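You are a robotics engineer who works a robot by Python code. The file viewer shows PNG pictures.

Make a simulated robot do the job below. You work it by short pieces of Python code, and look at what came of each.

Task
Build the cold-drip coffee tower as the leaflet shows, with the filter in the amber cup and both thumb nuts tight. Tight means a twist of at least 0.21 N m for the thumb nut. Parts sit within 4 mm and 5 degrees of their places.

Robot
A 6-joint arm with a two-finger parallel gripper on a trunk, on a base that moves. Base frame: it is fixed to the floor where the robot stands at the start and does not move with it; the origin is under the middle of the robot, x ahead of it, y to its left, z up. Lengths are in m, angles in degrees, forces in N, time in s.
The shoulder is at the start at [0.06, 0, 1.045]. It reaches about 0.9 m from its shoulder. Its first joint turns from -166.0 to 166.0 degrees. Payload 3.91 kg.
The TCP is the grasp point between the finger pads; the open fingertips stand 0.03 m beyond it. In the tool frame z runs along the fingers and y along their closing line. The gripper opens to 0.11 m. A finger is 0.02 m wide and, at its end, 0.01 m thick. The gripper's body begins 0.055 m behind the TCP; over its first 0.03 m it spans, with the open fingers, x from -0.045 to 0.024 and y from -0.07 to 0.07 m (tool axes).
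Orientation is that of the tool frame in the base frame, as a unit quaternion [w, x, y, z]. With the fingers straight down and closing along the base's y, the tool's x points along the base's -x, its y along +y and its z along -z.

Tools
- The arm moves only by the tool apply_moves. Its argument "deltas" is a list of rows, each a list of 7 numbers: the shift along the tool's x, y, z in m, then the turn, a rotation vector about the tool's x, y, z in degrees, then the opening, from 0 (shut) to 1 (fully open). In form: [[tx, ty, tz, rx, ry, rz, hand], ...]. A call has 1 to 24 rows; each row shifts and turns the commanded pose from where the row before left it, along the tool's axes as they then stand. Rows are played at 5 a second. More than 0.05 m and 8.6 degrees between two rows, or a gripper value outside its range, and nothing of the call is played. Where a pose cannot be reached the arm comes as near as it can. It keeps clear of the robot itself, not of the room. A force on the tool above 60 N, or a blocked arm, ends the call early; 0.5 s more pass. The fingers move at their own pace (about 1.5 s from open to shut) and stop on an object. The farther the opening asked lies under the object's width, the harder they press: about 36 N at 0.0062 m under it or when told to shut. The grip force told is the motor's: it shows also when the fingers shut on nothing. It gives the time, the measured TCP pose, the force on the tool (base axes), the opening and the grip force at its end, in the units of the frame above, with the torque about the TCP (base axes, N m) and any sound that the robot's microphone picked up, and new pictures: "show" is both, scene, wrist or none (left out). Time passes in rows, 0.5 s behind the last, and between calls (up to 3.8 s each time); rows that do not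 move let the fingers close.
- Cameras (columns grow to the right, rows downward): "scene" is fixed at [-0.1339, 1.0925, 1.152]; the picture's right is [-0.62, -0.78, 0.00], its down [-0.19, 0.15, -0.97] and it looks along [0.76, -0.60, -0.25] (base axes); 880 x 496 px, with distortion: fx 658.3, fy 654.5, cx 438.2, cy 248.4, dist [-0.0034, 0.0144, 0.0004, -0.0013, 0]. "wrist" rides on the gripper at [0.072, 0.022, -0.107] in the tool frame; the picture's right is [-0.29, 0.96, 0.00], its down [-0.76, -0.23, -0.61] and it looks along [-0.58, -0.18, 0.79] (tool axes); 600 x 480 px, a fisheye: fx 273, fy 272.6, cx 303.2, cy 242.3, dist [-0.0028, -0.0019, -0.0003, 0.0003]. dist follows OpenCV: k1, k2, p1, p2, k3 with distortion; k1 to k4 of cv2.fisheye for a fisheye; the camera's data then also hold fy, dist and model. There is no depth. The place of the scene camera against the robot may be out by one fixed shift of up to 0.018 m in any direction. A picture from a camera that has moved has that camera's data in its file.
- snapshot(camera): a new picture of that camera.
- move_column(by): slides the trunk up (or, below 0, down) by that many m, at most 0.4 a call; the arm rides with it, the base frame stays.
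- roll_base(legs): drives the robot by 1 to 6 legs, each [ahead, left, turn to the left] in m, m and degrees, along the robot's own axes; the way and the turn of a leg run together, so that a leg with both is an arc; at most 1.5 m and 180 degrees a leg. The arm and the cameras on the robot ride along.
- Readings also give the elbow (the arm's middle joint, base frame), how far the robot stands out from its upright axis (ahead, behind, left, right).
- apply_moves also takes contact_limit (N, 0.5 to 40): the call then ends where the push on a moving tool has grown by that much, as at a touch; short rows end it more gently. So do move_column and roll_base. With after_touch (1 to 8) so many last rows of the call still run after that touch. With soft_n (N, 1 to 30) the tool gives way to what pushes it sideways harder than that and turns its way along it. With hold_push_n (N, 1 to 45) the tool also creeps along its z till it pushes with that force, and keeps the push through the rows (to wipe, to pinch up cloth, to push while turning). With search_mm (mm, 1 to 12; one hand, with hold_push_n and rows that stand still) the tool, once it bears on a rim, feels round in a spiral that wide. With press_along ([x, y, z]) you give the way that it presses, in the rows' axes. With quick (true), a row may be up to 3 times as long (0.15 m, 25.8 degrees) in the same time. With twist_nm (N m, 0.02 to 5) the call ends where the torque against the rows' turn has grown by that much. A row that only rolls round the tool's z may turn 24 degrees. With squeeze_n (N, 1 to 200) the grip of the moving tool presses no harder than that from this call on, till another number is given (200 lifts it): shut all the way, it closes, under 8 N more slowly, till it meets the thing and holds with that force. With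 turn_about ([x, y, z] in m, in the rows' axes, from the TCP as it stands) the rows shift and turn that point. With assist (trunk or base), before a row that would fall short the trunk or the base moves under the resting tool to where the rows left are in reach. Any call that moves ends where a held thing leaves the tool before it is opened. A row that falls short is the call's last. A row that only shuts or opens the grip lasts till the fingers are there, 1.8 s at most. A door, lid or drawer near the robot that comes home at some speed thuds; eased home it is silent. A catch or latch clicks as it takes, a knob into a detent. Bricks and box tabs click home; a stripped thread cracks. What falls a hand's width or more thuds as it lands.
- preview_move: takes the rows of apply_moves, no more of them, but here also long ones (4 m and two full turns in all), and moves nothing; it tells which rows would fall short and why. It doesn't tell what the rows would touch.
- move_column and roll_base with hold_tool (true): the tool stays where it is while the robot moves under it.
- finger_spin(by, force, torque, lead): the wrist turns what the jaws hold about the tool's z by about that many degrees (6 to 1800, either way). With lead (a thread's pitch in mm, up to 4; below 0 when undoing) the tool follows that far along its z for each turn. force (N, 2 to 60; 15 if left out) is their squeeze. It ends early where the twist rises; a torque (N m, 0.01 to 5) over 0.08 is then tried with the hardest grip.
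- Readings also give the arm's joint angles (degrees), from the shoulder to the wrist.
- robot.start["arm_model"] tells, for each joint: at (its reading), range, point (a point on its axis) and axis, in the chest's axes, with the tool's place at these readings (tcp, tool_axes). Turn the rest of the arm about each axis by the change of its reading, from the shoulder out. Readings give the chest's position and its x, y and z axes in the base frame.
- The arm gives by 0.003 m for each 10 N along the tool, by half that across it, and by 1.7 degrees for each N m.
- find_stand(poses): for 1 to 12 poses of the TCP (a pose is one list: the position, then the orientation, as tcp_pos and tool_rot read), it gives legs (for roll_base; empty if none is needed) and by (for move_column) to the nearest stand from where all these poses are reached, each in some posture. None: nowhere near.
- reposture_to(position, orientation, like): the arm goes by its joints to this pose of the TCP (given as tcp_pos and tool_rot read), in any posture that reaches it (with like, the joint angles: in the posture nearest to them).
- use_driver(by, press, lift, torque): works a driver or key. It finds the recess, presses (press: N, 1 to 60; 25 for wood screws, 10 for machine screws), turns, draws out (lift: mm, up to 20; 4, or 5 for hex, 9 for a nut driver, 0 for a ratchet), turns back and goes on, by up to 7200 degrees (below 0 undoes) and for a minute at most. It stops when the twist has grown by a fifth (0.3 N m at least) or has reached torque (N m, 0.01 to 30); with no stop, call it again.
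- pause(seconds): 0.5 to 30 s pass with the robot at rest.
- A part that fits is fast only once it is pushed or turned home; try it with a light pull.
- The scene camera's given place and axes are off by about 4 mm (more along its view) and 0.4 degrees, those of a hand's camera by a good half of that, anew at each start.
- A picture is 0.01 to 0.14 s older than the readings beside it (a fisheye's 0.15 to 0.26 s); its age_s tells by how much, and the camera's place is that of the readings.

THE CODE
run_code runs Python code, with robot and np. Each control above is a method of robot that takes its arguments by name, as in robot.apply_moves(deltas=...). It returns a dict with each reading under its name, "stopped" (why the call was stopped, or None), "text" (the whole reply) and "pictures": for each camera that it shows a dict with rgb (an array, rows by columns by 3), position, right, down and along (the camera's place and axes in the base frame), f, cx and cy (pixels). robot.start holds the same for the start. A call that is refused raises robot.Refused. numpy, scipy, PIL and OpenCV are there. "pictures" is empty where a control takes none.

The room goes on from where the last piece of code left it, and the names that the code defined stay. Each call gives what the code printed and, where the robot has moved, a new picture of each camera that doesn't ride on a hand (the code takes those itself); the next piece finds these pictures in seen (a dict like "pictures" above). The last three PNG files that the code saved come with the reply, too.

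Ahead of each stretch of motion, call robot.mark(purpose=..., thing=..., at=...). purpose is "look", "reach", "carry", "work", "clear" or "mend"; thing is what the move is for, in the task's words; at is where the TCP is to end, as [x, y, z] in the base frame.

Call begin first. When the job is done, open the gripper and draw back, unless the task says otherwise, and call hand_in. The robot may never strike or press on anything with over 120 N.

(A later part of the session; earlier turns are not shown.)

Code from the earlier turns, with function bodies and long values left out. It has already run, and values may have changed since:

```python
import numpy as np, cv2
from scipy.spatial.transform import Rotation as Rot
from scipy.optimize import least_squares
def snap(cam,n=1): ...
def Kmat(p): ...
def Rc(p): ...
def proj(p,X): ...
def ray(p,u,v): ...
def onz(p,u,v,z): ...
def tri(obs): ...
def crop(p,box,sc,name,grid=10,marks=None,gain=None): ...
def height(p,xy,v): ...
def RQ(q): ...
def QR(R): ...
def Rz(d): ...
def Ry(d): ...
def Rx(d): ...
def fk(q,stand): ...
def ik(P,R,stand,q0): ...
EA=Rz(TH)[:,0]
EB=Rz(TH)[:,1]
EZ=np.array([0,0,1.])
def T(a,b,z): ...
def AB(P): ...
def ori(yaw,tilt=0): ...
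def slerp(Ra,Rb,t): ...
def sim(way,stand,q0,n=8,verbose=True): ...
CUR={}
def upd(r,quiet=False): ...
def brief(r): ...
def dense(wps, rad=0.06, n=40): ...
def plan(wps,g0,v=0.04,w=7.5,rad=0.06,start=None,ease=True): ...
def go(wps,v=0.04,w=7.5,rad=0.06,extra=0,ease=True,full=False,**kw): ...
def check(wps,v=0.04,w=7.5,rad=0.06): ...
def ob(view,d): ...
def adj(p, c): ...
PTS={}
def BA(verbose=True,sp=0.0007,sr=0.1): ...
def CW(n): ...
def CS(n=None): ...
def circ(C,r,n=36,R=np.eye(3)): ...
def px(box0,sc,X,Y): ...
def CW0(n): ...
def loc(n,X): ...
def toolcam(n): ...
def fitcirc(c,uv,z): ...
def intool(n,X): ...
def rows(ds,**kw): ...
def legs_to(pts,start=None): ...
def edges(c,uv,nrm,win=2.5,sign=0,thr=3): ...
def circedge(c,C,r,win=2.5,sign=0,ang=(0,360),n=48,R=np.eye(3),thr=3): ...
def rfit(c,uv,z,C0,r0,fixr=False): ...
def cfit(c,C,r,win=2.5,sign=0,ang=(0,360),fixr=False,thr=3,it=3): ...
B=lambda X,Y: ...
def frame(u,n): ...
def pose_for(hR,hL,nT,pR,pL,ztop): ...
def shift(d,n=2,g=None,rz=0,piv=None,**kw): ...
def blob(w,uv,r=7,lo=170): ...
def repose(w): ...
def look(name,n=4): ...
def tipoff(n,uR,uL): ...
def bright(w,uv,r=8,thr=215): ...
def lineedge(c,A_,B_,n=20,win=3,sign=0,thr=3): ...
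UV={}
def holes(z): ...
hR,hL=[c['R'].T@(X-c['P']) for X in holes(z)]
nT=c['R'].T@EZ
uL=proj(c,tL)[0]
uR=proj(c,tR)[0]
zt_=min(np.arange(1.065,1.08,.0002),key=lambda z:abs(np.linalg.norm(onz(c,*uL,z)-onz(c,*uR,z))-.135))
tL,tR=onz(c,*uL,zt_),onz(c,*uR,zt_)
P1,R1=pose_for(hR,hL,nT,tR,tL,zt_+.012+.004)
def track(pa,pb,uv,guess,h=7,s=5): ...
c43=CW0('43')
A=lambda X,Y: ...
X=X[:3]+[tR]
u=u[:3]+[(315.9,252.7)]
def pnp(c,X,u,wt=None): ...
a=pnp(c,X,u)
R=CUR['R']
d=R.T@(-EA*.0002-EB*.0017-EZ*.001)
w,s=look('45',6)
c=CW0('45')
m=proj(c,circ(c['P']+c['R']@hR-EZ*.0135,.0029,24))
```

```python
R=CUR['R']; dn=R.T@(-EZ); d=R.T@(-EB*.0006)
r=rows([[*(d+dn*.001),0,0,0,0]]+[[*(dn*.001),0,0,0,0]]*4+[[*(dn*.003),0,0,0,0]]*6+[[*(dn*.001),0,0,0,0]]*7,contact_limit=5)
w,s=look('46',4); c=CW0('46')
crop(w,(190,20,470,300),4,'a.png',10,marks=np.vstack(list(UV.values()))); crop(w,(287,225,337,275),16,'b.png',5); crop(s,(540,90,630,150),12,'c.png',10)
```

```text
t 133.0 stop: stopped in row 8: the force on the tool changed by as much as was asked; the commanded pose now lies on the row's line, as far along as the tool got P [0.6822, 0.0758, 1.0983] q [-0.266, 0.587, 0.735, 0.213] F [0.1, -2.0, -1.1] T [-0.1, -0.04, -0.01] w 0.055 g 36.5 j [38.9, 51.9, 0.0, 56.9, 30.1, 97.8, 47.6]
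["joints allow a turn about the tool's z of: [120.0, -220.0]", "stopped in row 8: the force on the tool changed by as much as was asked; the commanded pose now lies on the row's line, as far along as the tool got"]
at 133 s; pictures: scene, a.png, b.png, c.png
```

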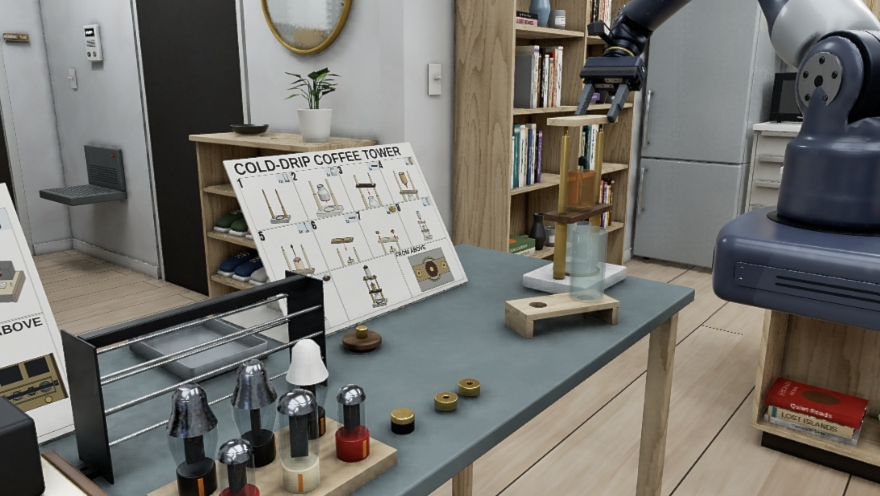

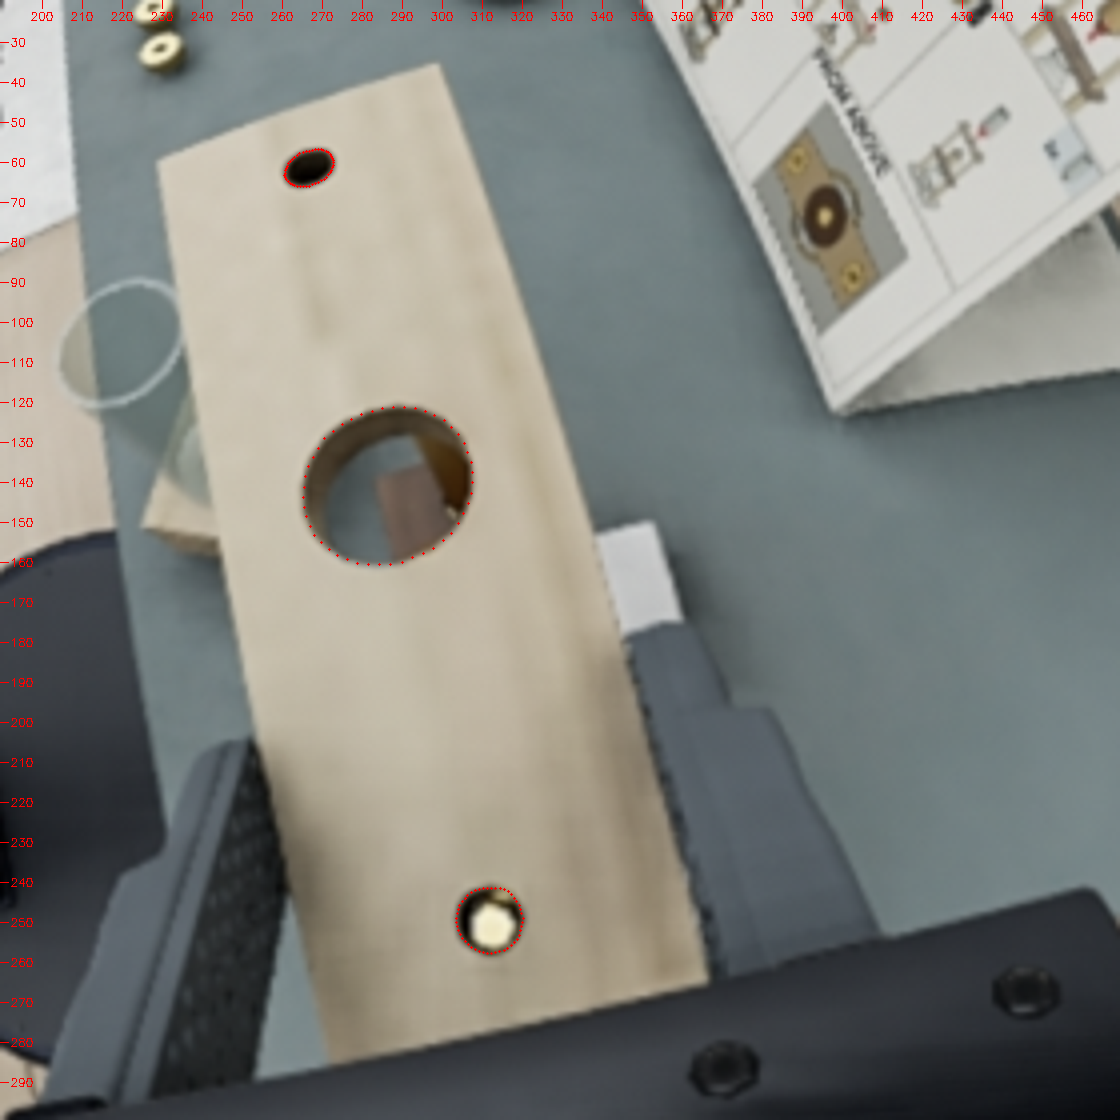

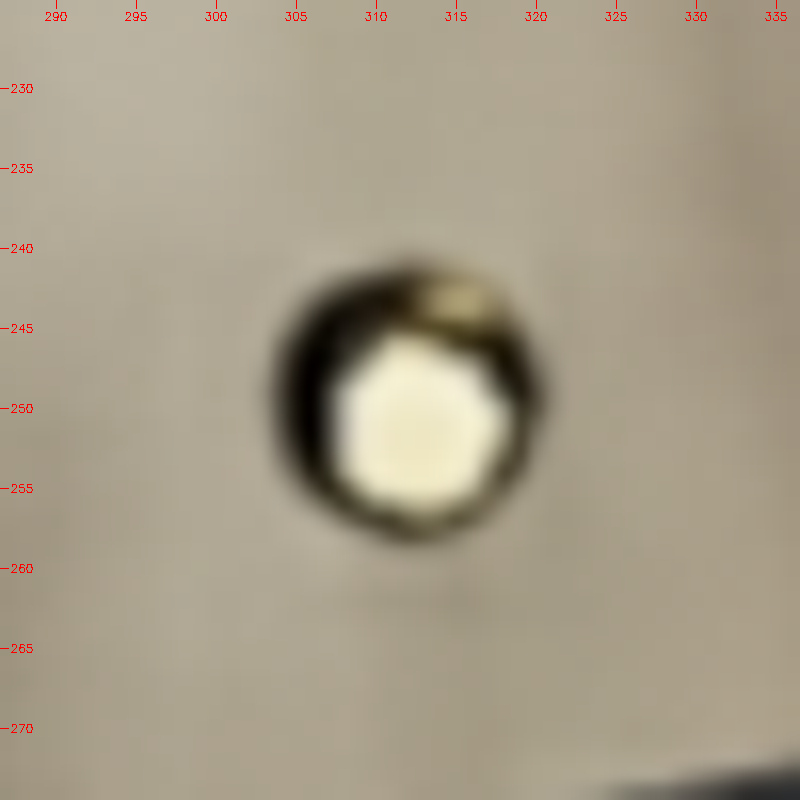

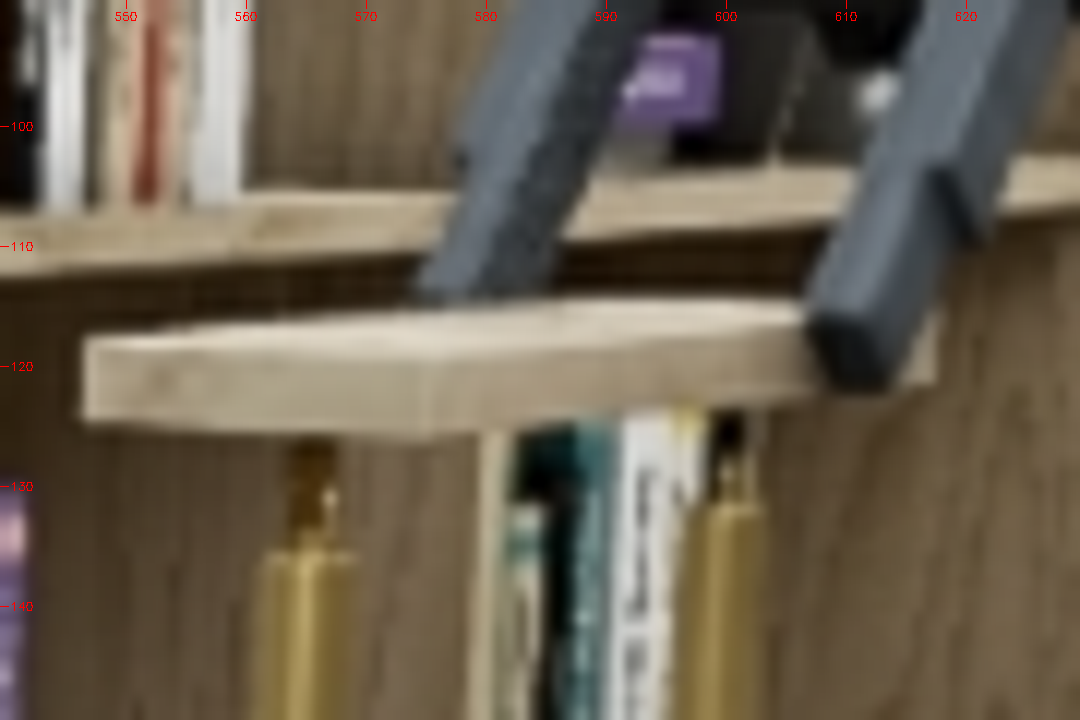

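```python
R=CUR['R']; dn=R.T@(-EZ); d=R.T@(-EB*.0007-EA*.0002)
r=rows([[*(d+dn*.001),0,0,0,0]]+[[*(dn*.002),0,0,0,0]]*7+[[*(dn*.001),0,0,0,0]]*6,contact_limit=6)
w,s=look('47',4); c=CW0('47')
crop(w,(190,20,470,300),4,'a.png',10,marks=np.vstack(list(UV.values()))); crop(s,(540,90,630,150),12,'c.png',10)
```

```text
t 136.0 stop: None P [0.6819, 0.0757, 1.0796] q [-0.267, 0.586, 0.734, 0.215] F [0.1, 0.9, 2.0] T [-0.03, -0.02, 0.0] w 0.055 g 36.1 j [39.2, 53.5, 0.0, 57.6, 30.0, 96.0, 46.3]
["joints allow a turn about the tool's z of: [120.0, -210.0]"]
at 136 s; pictures: scene, a.png, c.png
```

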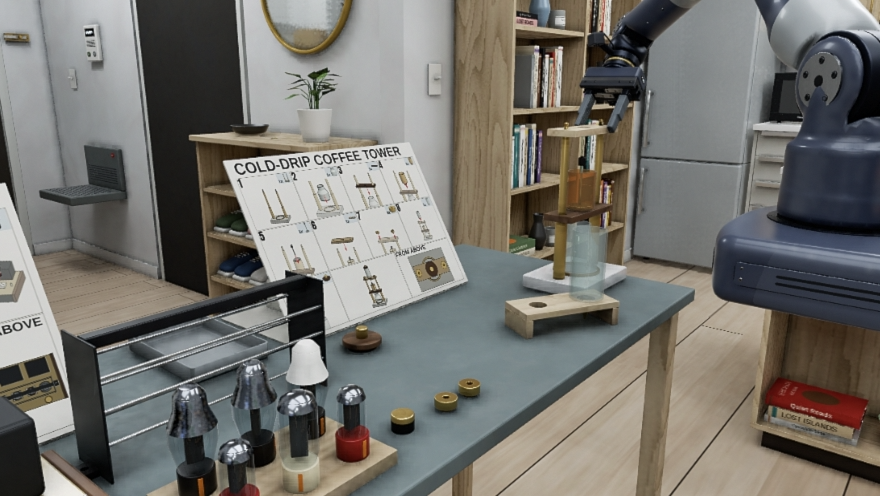

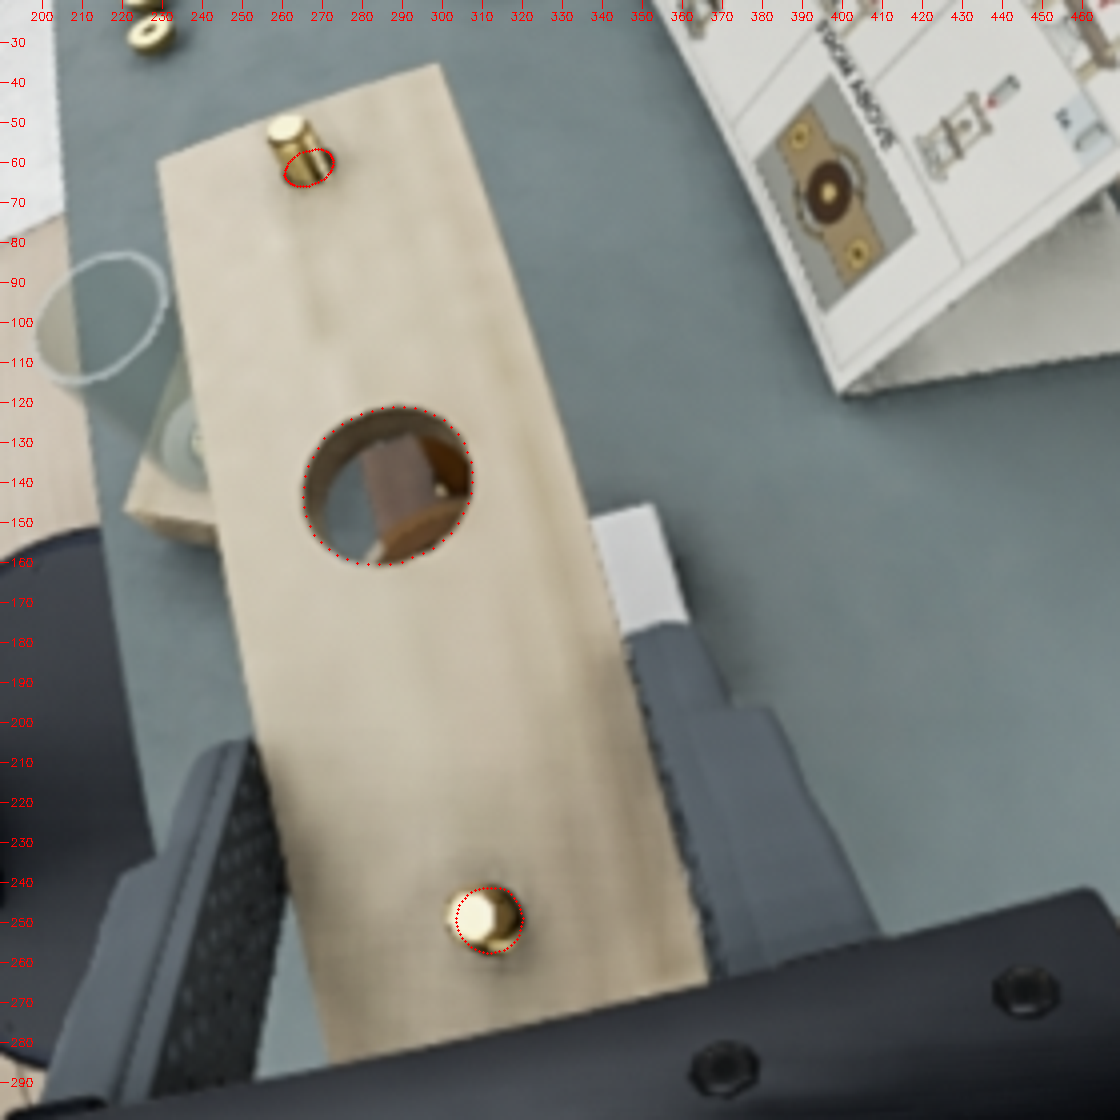

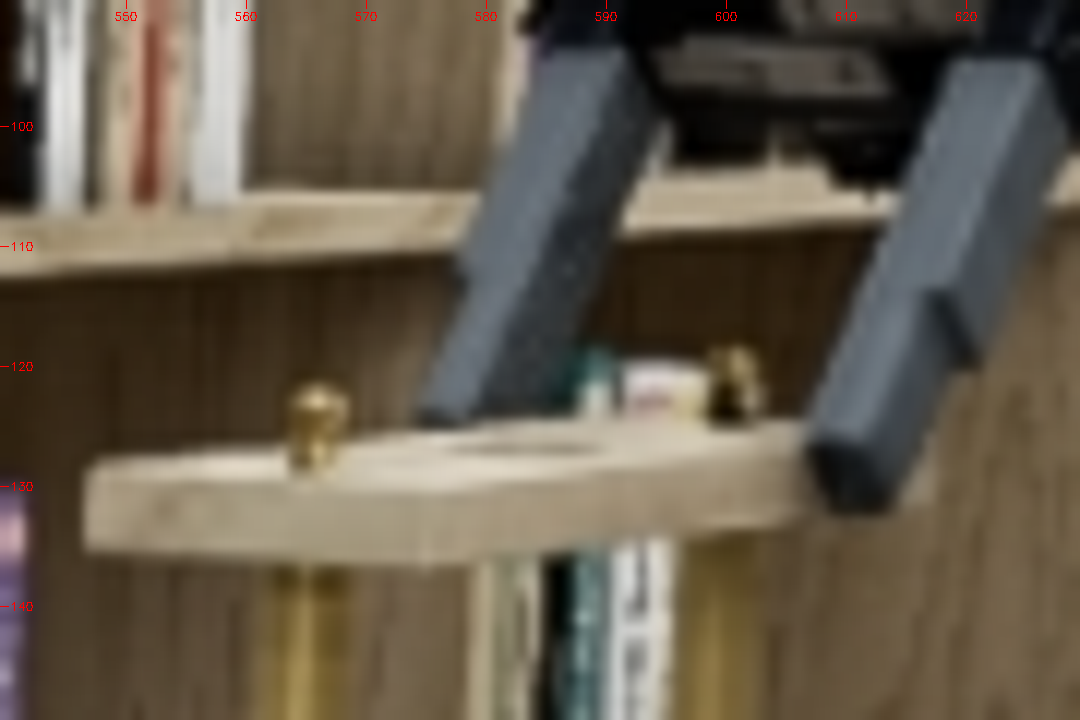

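```python
robot.mark(purpose='clear',thing='light shelf',at=[0.682,0.07,1.14])
rows([[0,0,0,0,0,0,.66]])
P=CUR['P'].copy(); R=CUR['R'].copy(); N1=PTS['n1'].copy(); Rn=ori(-55)
go([(P+[0,0,.06]-EB*.01,R,.66)],v=.03)
robot.mark(purpose='reach',thing='thumb nut',at=[0.4435,0.5987,0.792])
wps=[(T(.13,.30,1.14),slerp(R,Rn,.6),.55),(np.array([N1[0]+.005,N1[1]-.02,.97]),Rn,.45),(np.array([N1[0],N1[1],.84]),Rn,.42)]
poses,qs=check(wps,v=.045,rad=.12); print(np.round([AB(p) for p,R,g in poses],3).tolist()); print(ik(np.array([N1[0],N1[1],.792]),Rn,CUR['stand'],qs[-1]))
```

```text
t 136.6 stop: None P [0.6808, 0.0749, 1.0784] q [-0.268, 0.586, 0.734, 0.214] F [0.2, 0.3, -0.9] T [0.01, 0.03, 0.0] w 0.0729 g 0.1 j [39.2, 53.6, 0.0, 57.7, 30.0, 95.8, 46.2]
['mean force: [0.19, 0.54, 1.56]', "joints allow a turn about the tool's z of: [120.0, -210.0]"]
t 138.0 stop: None P [0.6835, 0.0671, 1.1369] q [-0.267, 0.586, 0.734, 0.215] F [0.7, 0.3, -0.2] T [0.03, 0.01, 0.02] w 0.0729 g 0.1 j [39.8, 50.6, 0.0, 52.1, 30.4, 103.5, 50.0]
["joints allow a turn about the tool's z of: [120.0, -220.0]"]
rows 19 err 0.0 qmin [-45.  21.  53.   0.  33.  48.] qmax [ 40.  62. 101.  30. 103. 113.] step [7. 6. 9. 2. 6. 6.]
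every row is in reach
[[0.193, 0.058, 1.137], [0.19, 0.071, 1.137], [0.182, 0.099, 1.137], [0.172, 0.14, 1.138], [0.161, 0.181, 1.138], [0.151, 0.222, 1.137], [0.141, 0.263, 1.132], [0.131, 0.303, 1.124], [0.123, 0.343, 1.111], [0.115, 0.381, 1.094], [0.108, 0.418, 1.075], [0.101, 0.454, 1.055], [0.094, 0.491, 1.034], [0.087, 0.527, 1.013], [0.08, 0.561, 0.989], [0.075, 0.591, 0.96], [0.072, 0.613, 0.923], [0.071, 0.621, 0.882], [0.071, 0.626, 0.854], [0.071, 0.628, 0.84]]
(array([-4.53966856e+01,  6.86451515e+01,  8.25799490e+01,  1.61750243e-02,
        2.88084857e+01,  1.12714693e+02]), np.float64(4.956766637000634e-13))
at 138 s; pictures: scene
```

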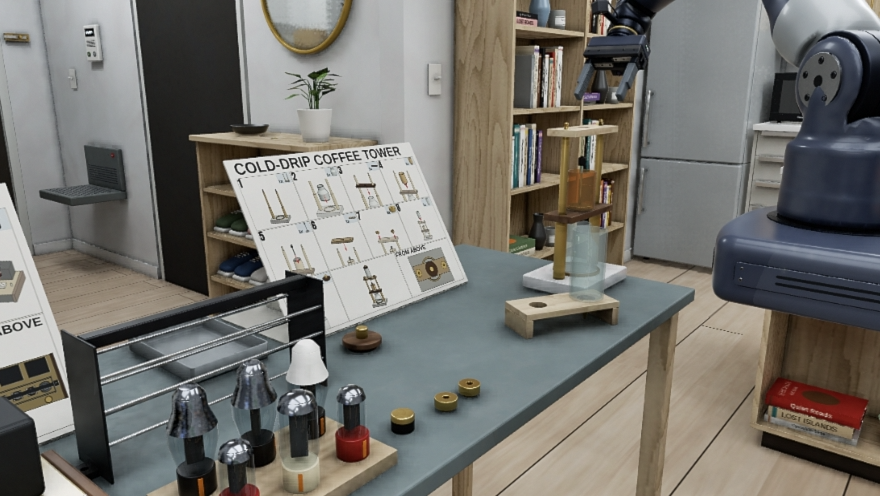

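```python
go(wps,v=.045,rad=.12,extra=1)
w,s=look('48'); c=CW0('48'); print(CUR['P'])
m=proj(c,[PTS['n1'],PTS['n2']])
crop(w,(240,90,380,230),8,'a.png',10,marks=m); crop(s,(425,340,495,420),14,'c.png',10)
```

```text
t 142.9 stop: None P [0.4434, 0.5949, 0.8402] q [0.001, 0.462, 0.887, -0.003] F [0.3, 0.3, -0.3] T [0.0, 0.0, -0.01] w 0.0464 g 0.0 j [-45.0, 61.4, 0.0, 86.0, -0.3, 32.9, 112.6]
["joints allow a turn about the tool's z of: [60.0, -280.0]"]
[0.44411997 0.59525927 0.84045037]
at 143 s; pictures: scene, a.png, c.png
```

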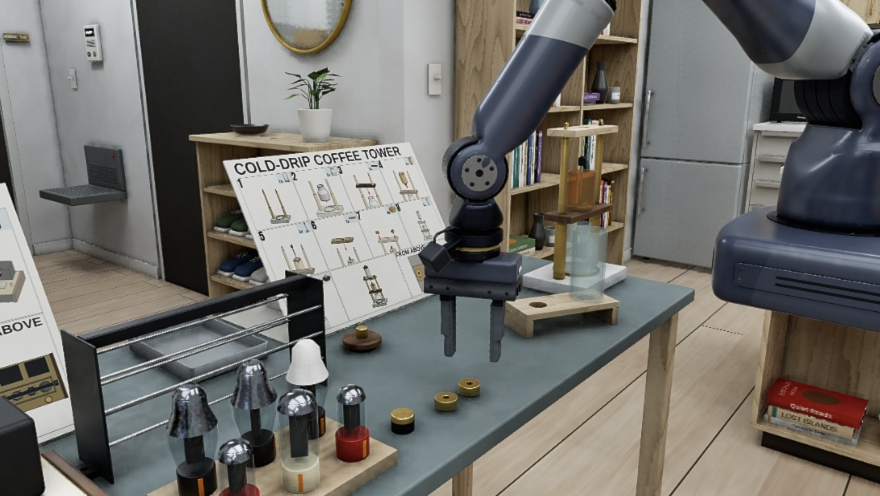

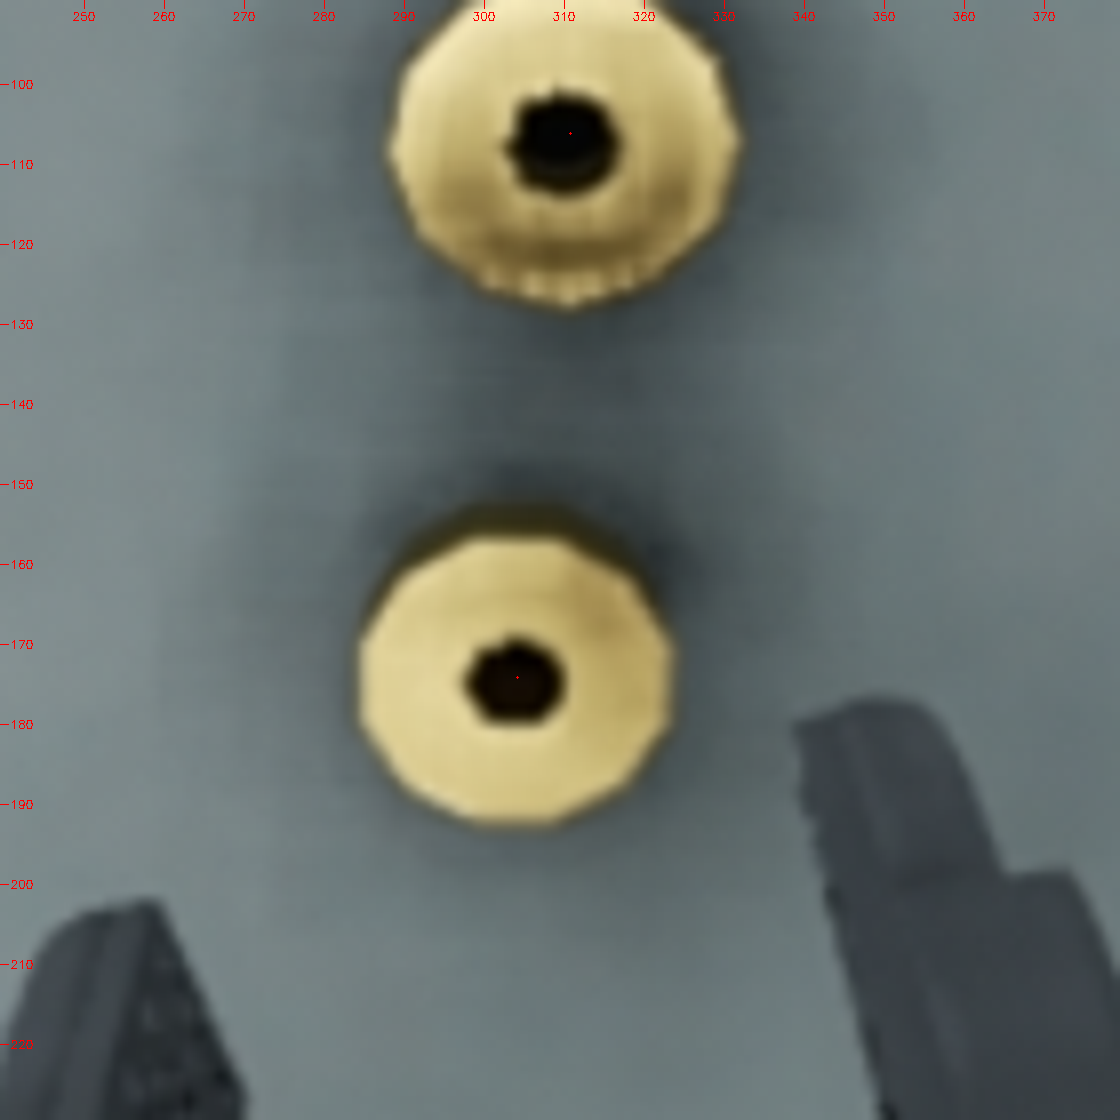

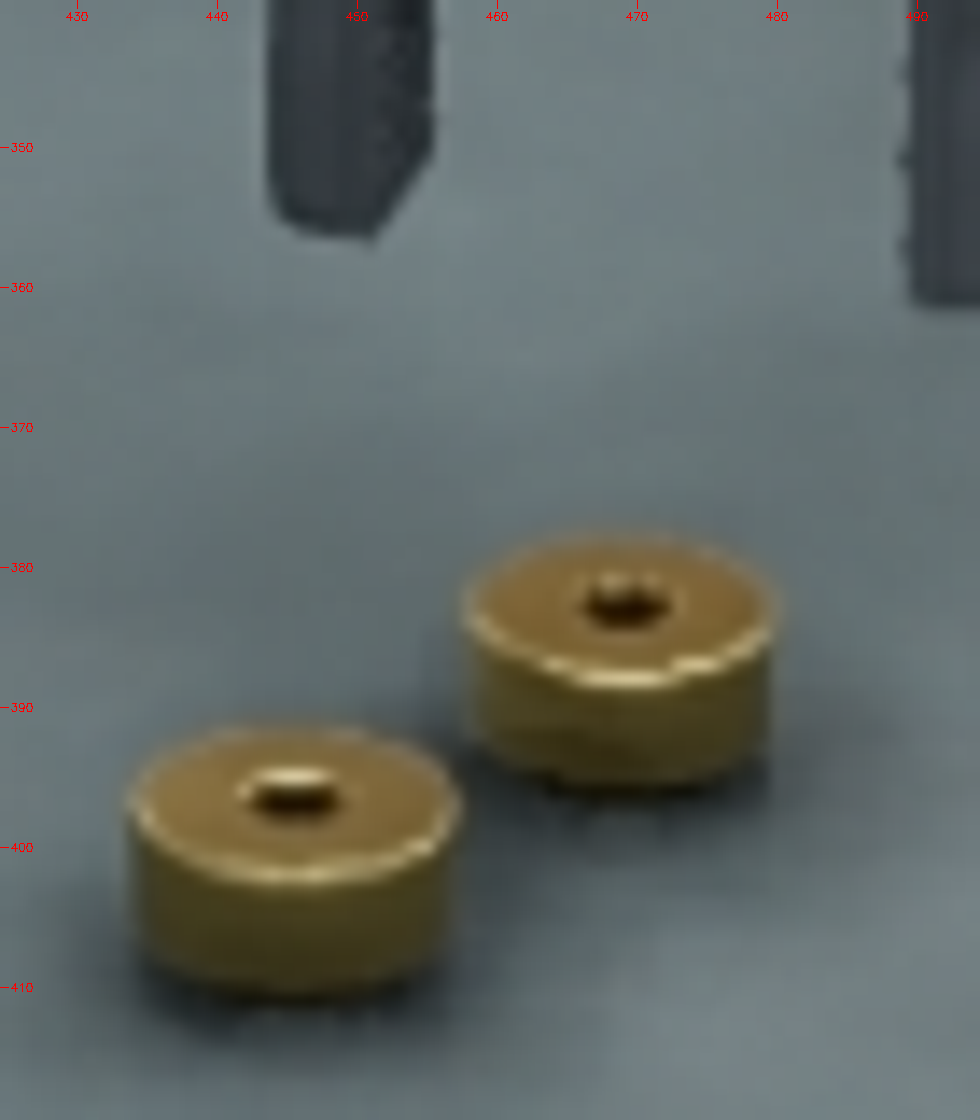

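```python
def nutfit(c,C0,z,win=4):
    C,rr,e,uv=cfit(c,[C0[0],C0[1],z],.0135,win=win,sign=-1)
    uv=circedge(c,C,rr,2,-1,n=144); X=np.array([onz(c,*q,z) for q in uv])[:,:2]
    def f(x):
        d=X-x[:2]; t=np.arctan2(d[:,1],d[:,0])-x[3]; t=(t+np.pi/12)%(np.pi/6)-np.pi/12
        return (np.linalg.norm(d,axis=1)*np.cos(t)-x[2])*1e3
    s=min([least_squares(f,[C[0],C[1],rr,a],loss='cauchy',f_scale=.15,x_scale=[1e-3,1e-3,1e-3,.1]) for a in np.radians([0,10,20])],key=lambda s:s.cost)
    Hh,rh,eh,_=cfit(c,[s.x[0],s.x[1],z],.004,win=2,sign=1)
    return np.array([s.x[0],s.x[1],z]),s.x[2],np.degrees(s.x[3])%30,np.median(abs(s.fun)),Hh,rh
for k in('n1','n2'): print(nutfit(c,PTS[k],.7748))
N1,ra,ang,e,_,_=nutfit(c,PTS['n1'],.7748); N2,_,ang2,_,_,_=nutfit(c,PTS['n2'],.7748)
yaw=min([ang+30*k for k in range(-6,6)],key=lambda y:abs(y+50)); print(yaw); Rn=ori(yaw)
go([(np.array([N1[0],N1[1],.7937])+Rn[:,1]*.0006,Rn,.36)],v=.02,extra=2)
w,s=look('49'); c=CW0('49'); f=nutfit(c,N1,.7748,win=6); print(f, c['R'].T@(f[0]-c['P']))
crop(w,(240,130,380,270),8,'a.png',10); crop(s,(425,340,505,420),12,'c.png',10)
```

```text
(array([0.44339277, 0.59812465, 0.7748    ]), np.float64(0.013237044355723003), np.float64(16.711041620590954), np.float64(0.04856803424026137), array([0.4435343 , 0.59812679, 0.7748    ]), np.float64(0.004148559765740893))
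(array([0.43256164, 0.64436118, 0.7748    ]), np.float64(0.013001999326841852), np.float64(6.038166526685451), np.float64(0.06851802919248876), array([0.43264061, 0.64423038, 0.7748    ]), np.float64(0.00427220487157646))
-43.288958379409046
t 144.4 stop: None P [0.4423, 0.6021, 0.7947] q [0.0, 0.365, 0.931, -0.001] F [-0.8, 0.1, 0.4] T [-0.02, 0.01, -0.03] w 0.0391 g 0.1 j [-45.4, 68.0, 0.0, 82.8, 0.1, 29.2, 100.5]
['mean force: [-0.24, -0.67, -0.31]', "joints allow a turn about the tool's z of: [70.0, -270.0]"]
(array([0.44279168, 0.60076322, 0.7748    ]), np.float64(0.013395672537050637), np.float64(18.05886801964217), np.float64(0.08392538488361662), array([0.44282374, 0.60067294, 0.7748    ]), np.float64(0.004124382204788544)) [-0.0014479  -0.00086733  0.02033262]
at 144 s; pictures: scene, a.png, c.png
```

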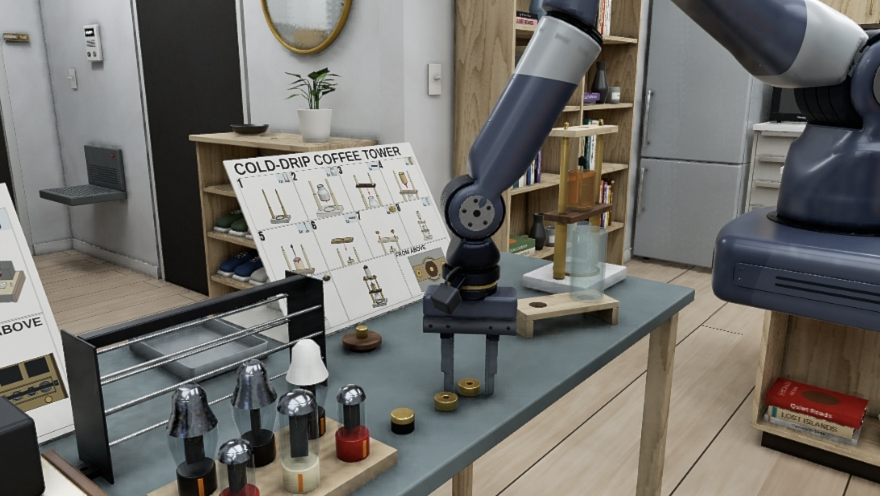

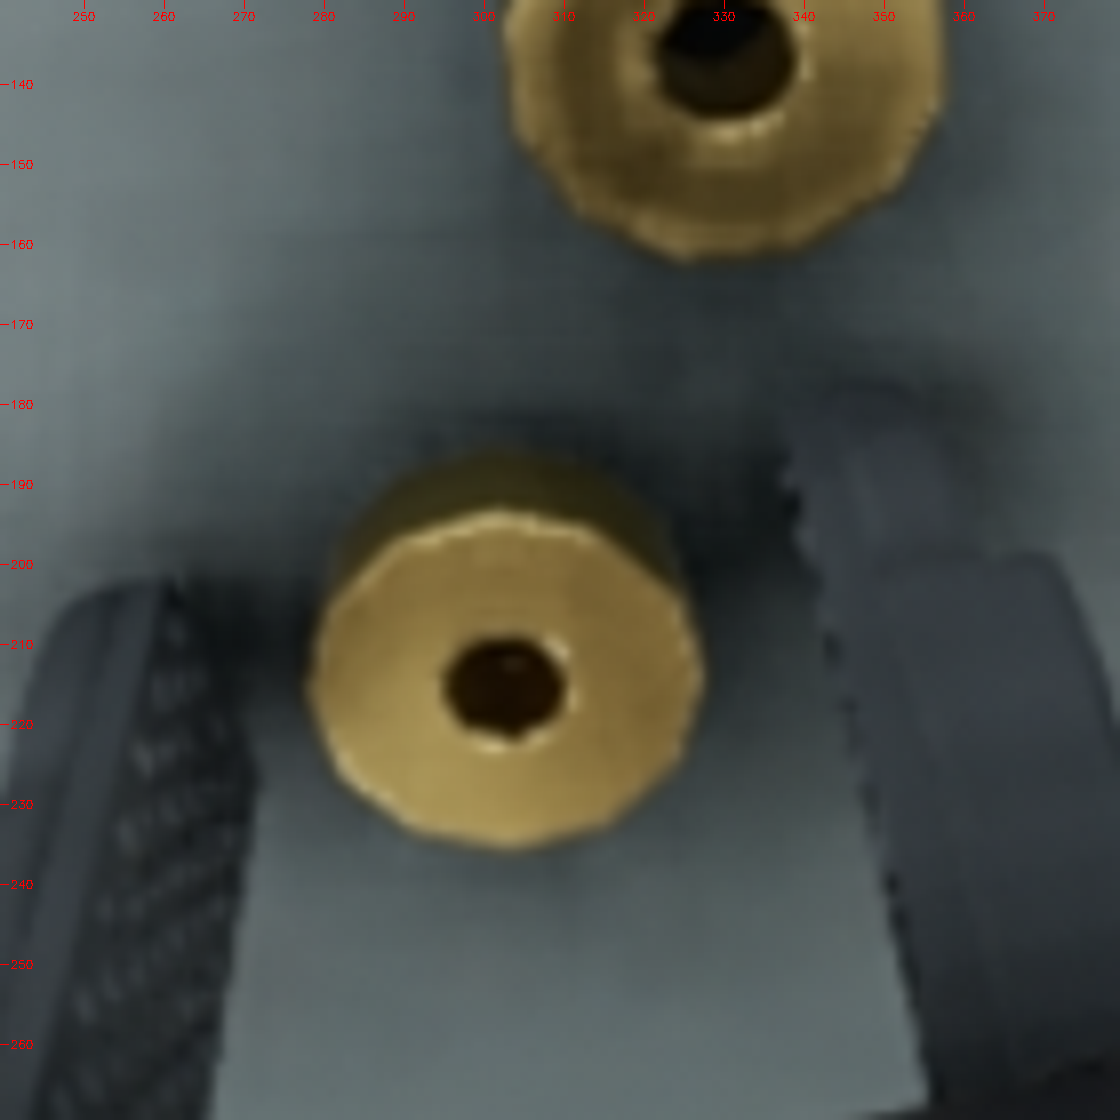

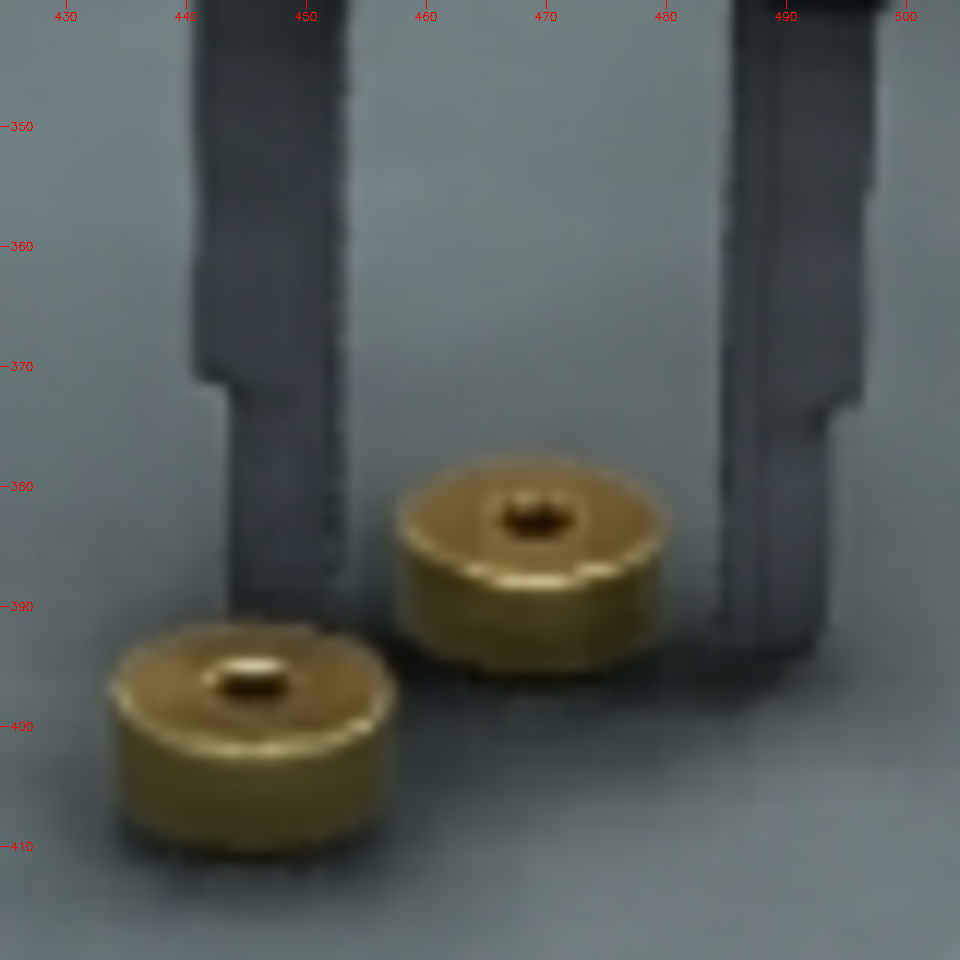

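```python
rows([[-.001,0,.0005,0,0,0,.29],[0,0,0,0,0,0,0]],squeeze_n=200)
w,s=look('50'); c=CW0('50'); f=nutfit(c,f[0],.7748,win=4); nT_=c['R'].T@(f[0]-c['P']); print(f,nT_)
tc=toolcam('50'); hw=CUR['r']['gripper_width']/2
m=proj(tc,[[x,y,z] for x in(-.01,.01) for y in(-hw,hw) for z in(.03,.02,0,-.02)])
crop(w,(240,150,380,290),8,'a.png',10,marks=m,gain=(10,200))
```

```text
t 145.1 stop: None P [0.443, 0.6016, 0.7937] q [0.001, 0.365, 0.931, 0.004] F [-0.4, 0.6, 2.0] T [0.0, 0.01, -0.01] w 0.0263 g 36.2 j [-45.2, 68.0, 0.0, 83.1, 0.1, 28.4, 100.3]
["joints allow a turn about the tool's z of: [70.0, -270.0]"]
(array([0.44331278, 0.60037223, 0.7748    ]), np.float64(0.01318318994220653), np.float64(18.118669915164205), np.float64(0.07577279703193437), array([0.44339983, 0.60027137, 0.7748    ]), np.float64(0.003993213293696399)) [ 1.38749751e-04 -3.20036961e-06  1.82867406e-02]
at 145 s; pictures: scene, a.png
```

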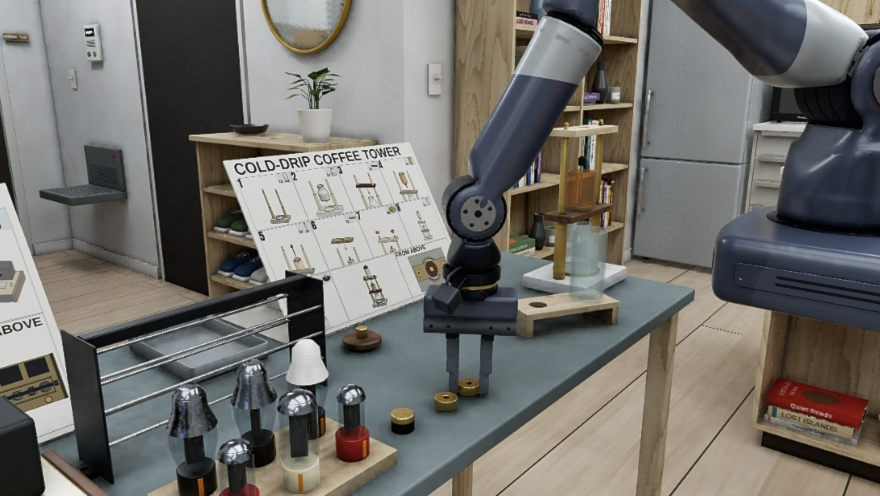

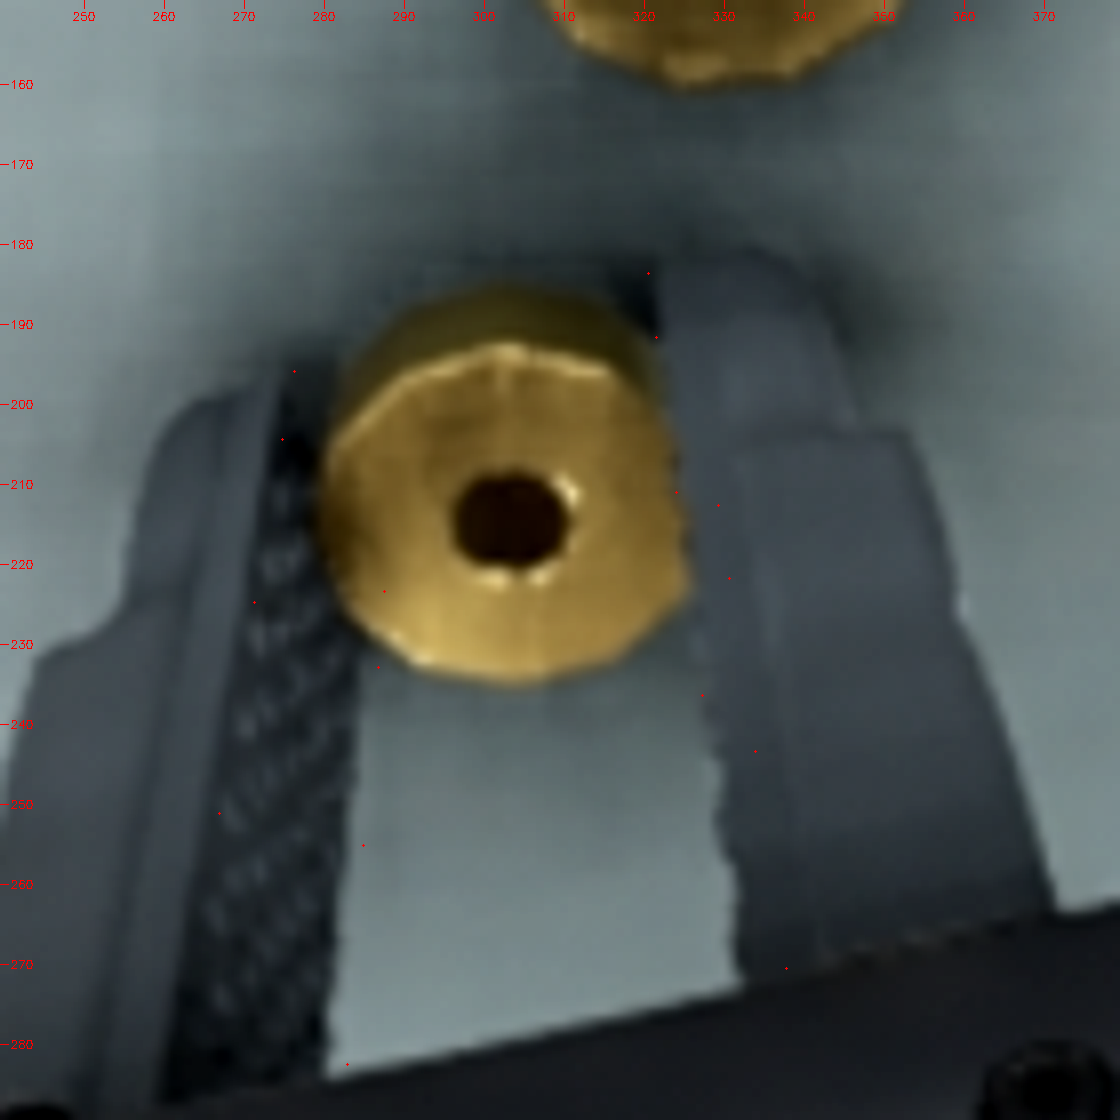

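```python
P=CUR['P'].copy(); Rt=ori(-50); TR=np.array([.6831,.0705,1.0725]); TL=np.array([.6533,.2025,1.0725])
wps=[(P+[0,0,.12],Rn,0,.06),(T(.10,.40,1.13),slerp(Rn,Rt,.5),0,.12),(np.array([TR[0],TR[1],1.15]),Rt,0,.02),(np.array([TR[0],TR[1],1.132]),Rt,0)]
poses,qs=check(wps,v=.045); print(np.round([AB(p) for p,R,g in poses],3).tolist())
robot.mark(purpose='carry',thing='thumb nut',at=[.683,.070,1.105])
go(wps,v=.045,extra=1)
w,s=look('51',6); c=CW0('51'); print(CUR['P'])
crop(w,(210,40,400,260),6,'a.png',10,marks=proj(c,[TR,(TR+TL)/2-EZ*.012])); crop(s,(540,70,640,150),10,'c.png',10)
```

```text
rows 20 err 0.0 qmin [-45.  18.  68.  -0.  29.  34.] qmax [ 28.  68. 100.   0.  77. 100.] step [6. 6. 6. 0. 4. 6.]
every row is in reach
[[0.071, 0.629, 0.793], [0.071, 0.629, 0.807], [0.071, 0.629, 0.837], [0.071, 0.627, 0.88], [0.073, 0.612, 0.921], [0.077, 0.585, 0.955], [0.081, 0.554, 0.985], [0.085, 0.522, 1.015], [0.089, 0.49, 1.045], [0.093, 0.458, 1.073], [0.099, 0.422, 1.097], [0.107, 0.383, 1.115], [0.117, 0.342, 1.128], [0.127, 0.301, 1.135], [0.139, 0.259, 1.138], [0.15, 0.217, 1.141], [0.162, 0.175, 1.143], [0.174, 0.133, 1.146], [0.185, 0.091, 1.148], [0.193, 0.063, 1.146], [0.193, 0.061, 1.132]]
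t 150.0 stop: None P [0.68, 0.068, 1.1332] q [0.0, 0.423, 0.906, 0.0] F [0.2, 1.0, -1.0] T [0.03, 0.03, 0.01] w 0.0263 g 36.2 j [28.4, 35.8, 0.0, 69.6, 0.0, 74.5, 34.1]
["joints allow a turn about the tool's z of: [130.0, -200.0]"]
[0.68107275 0.06791819 1.13465334]
at 150 s; pictures: scene, a.png, c.png
```

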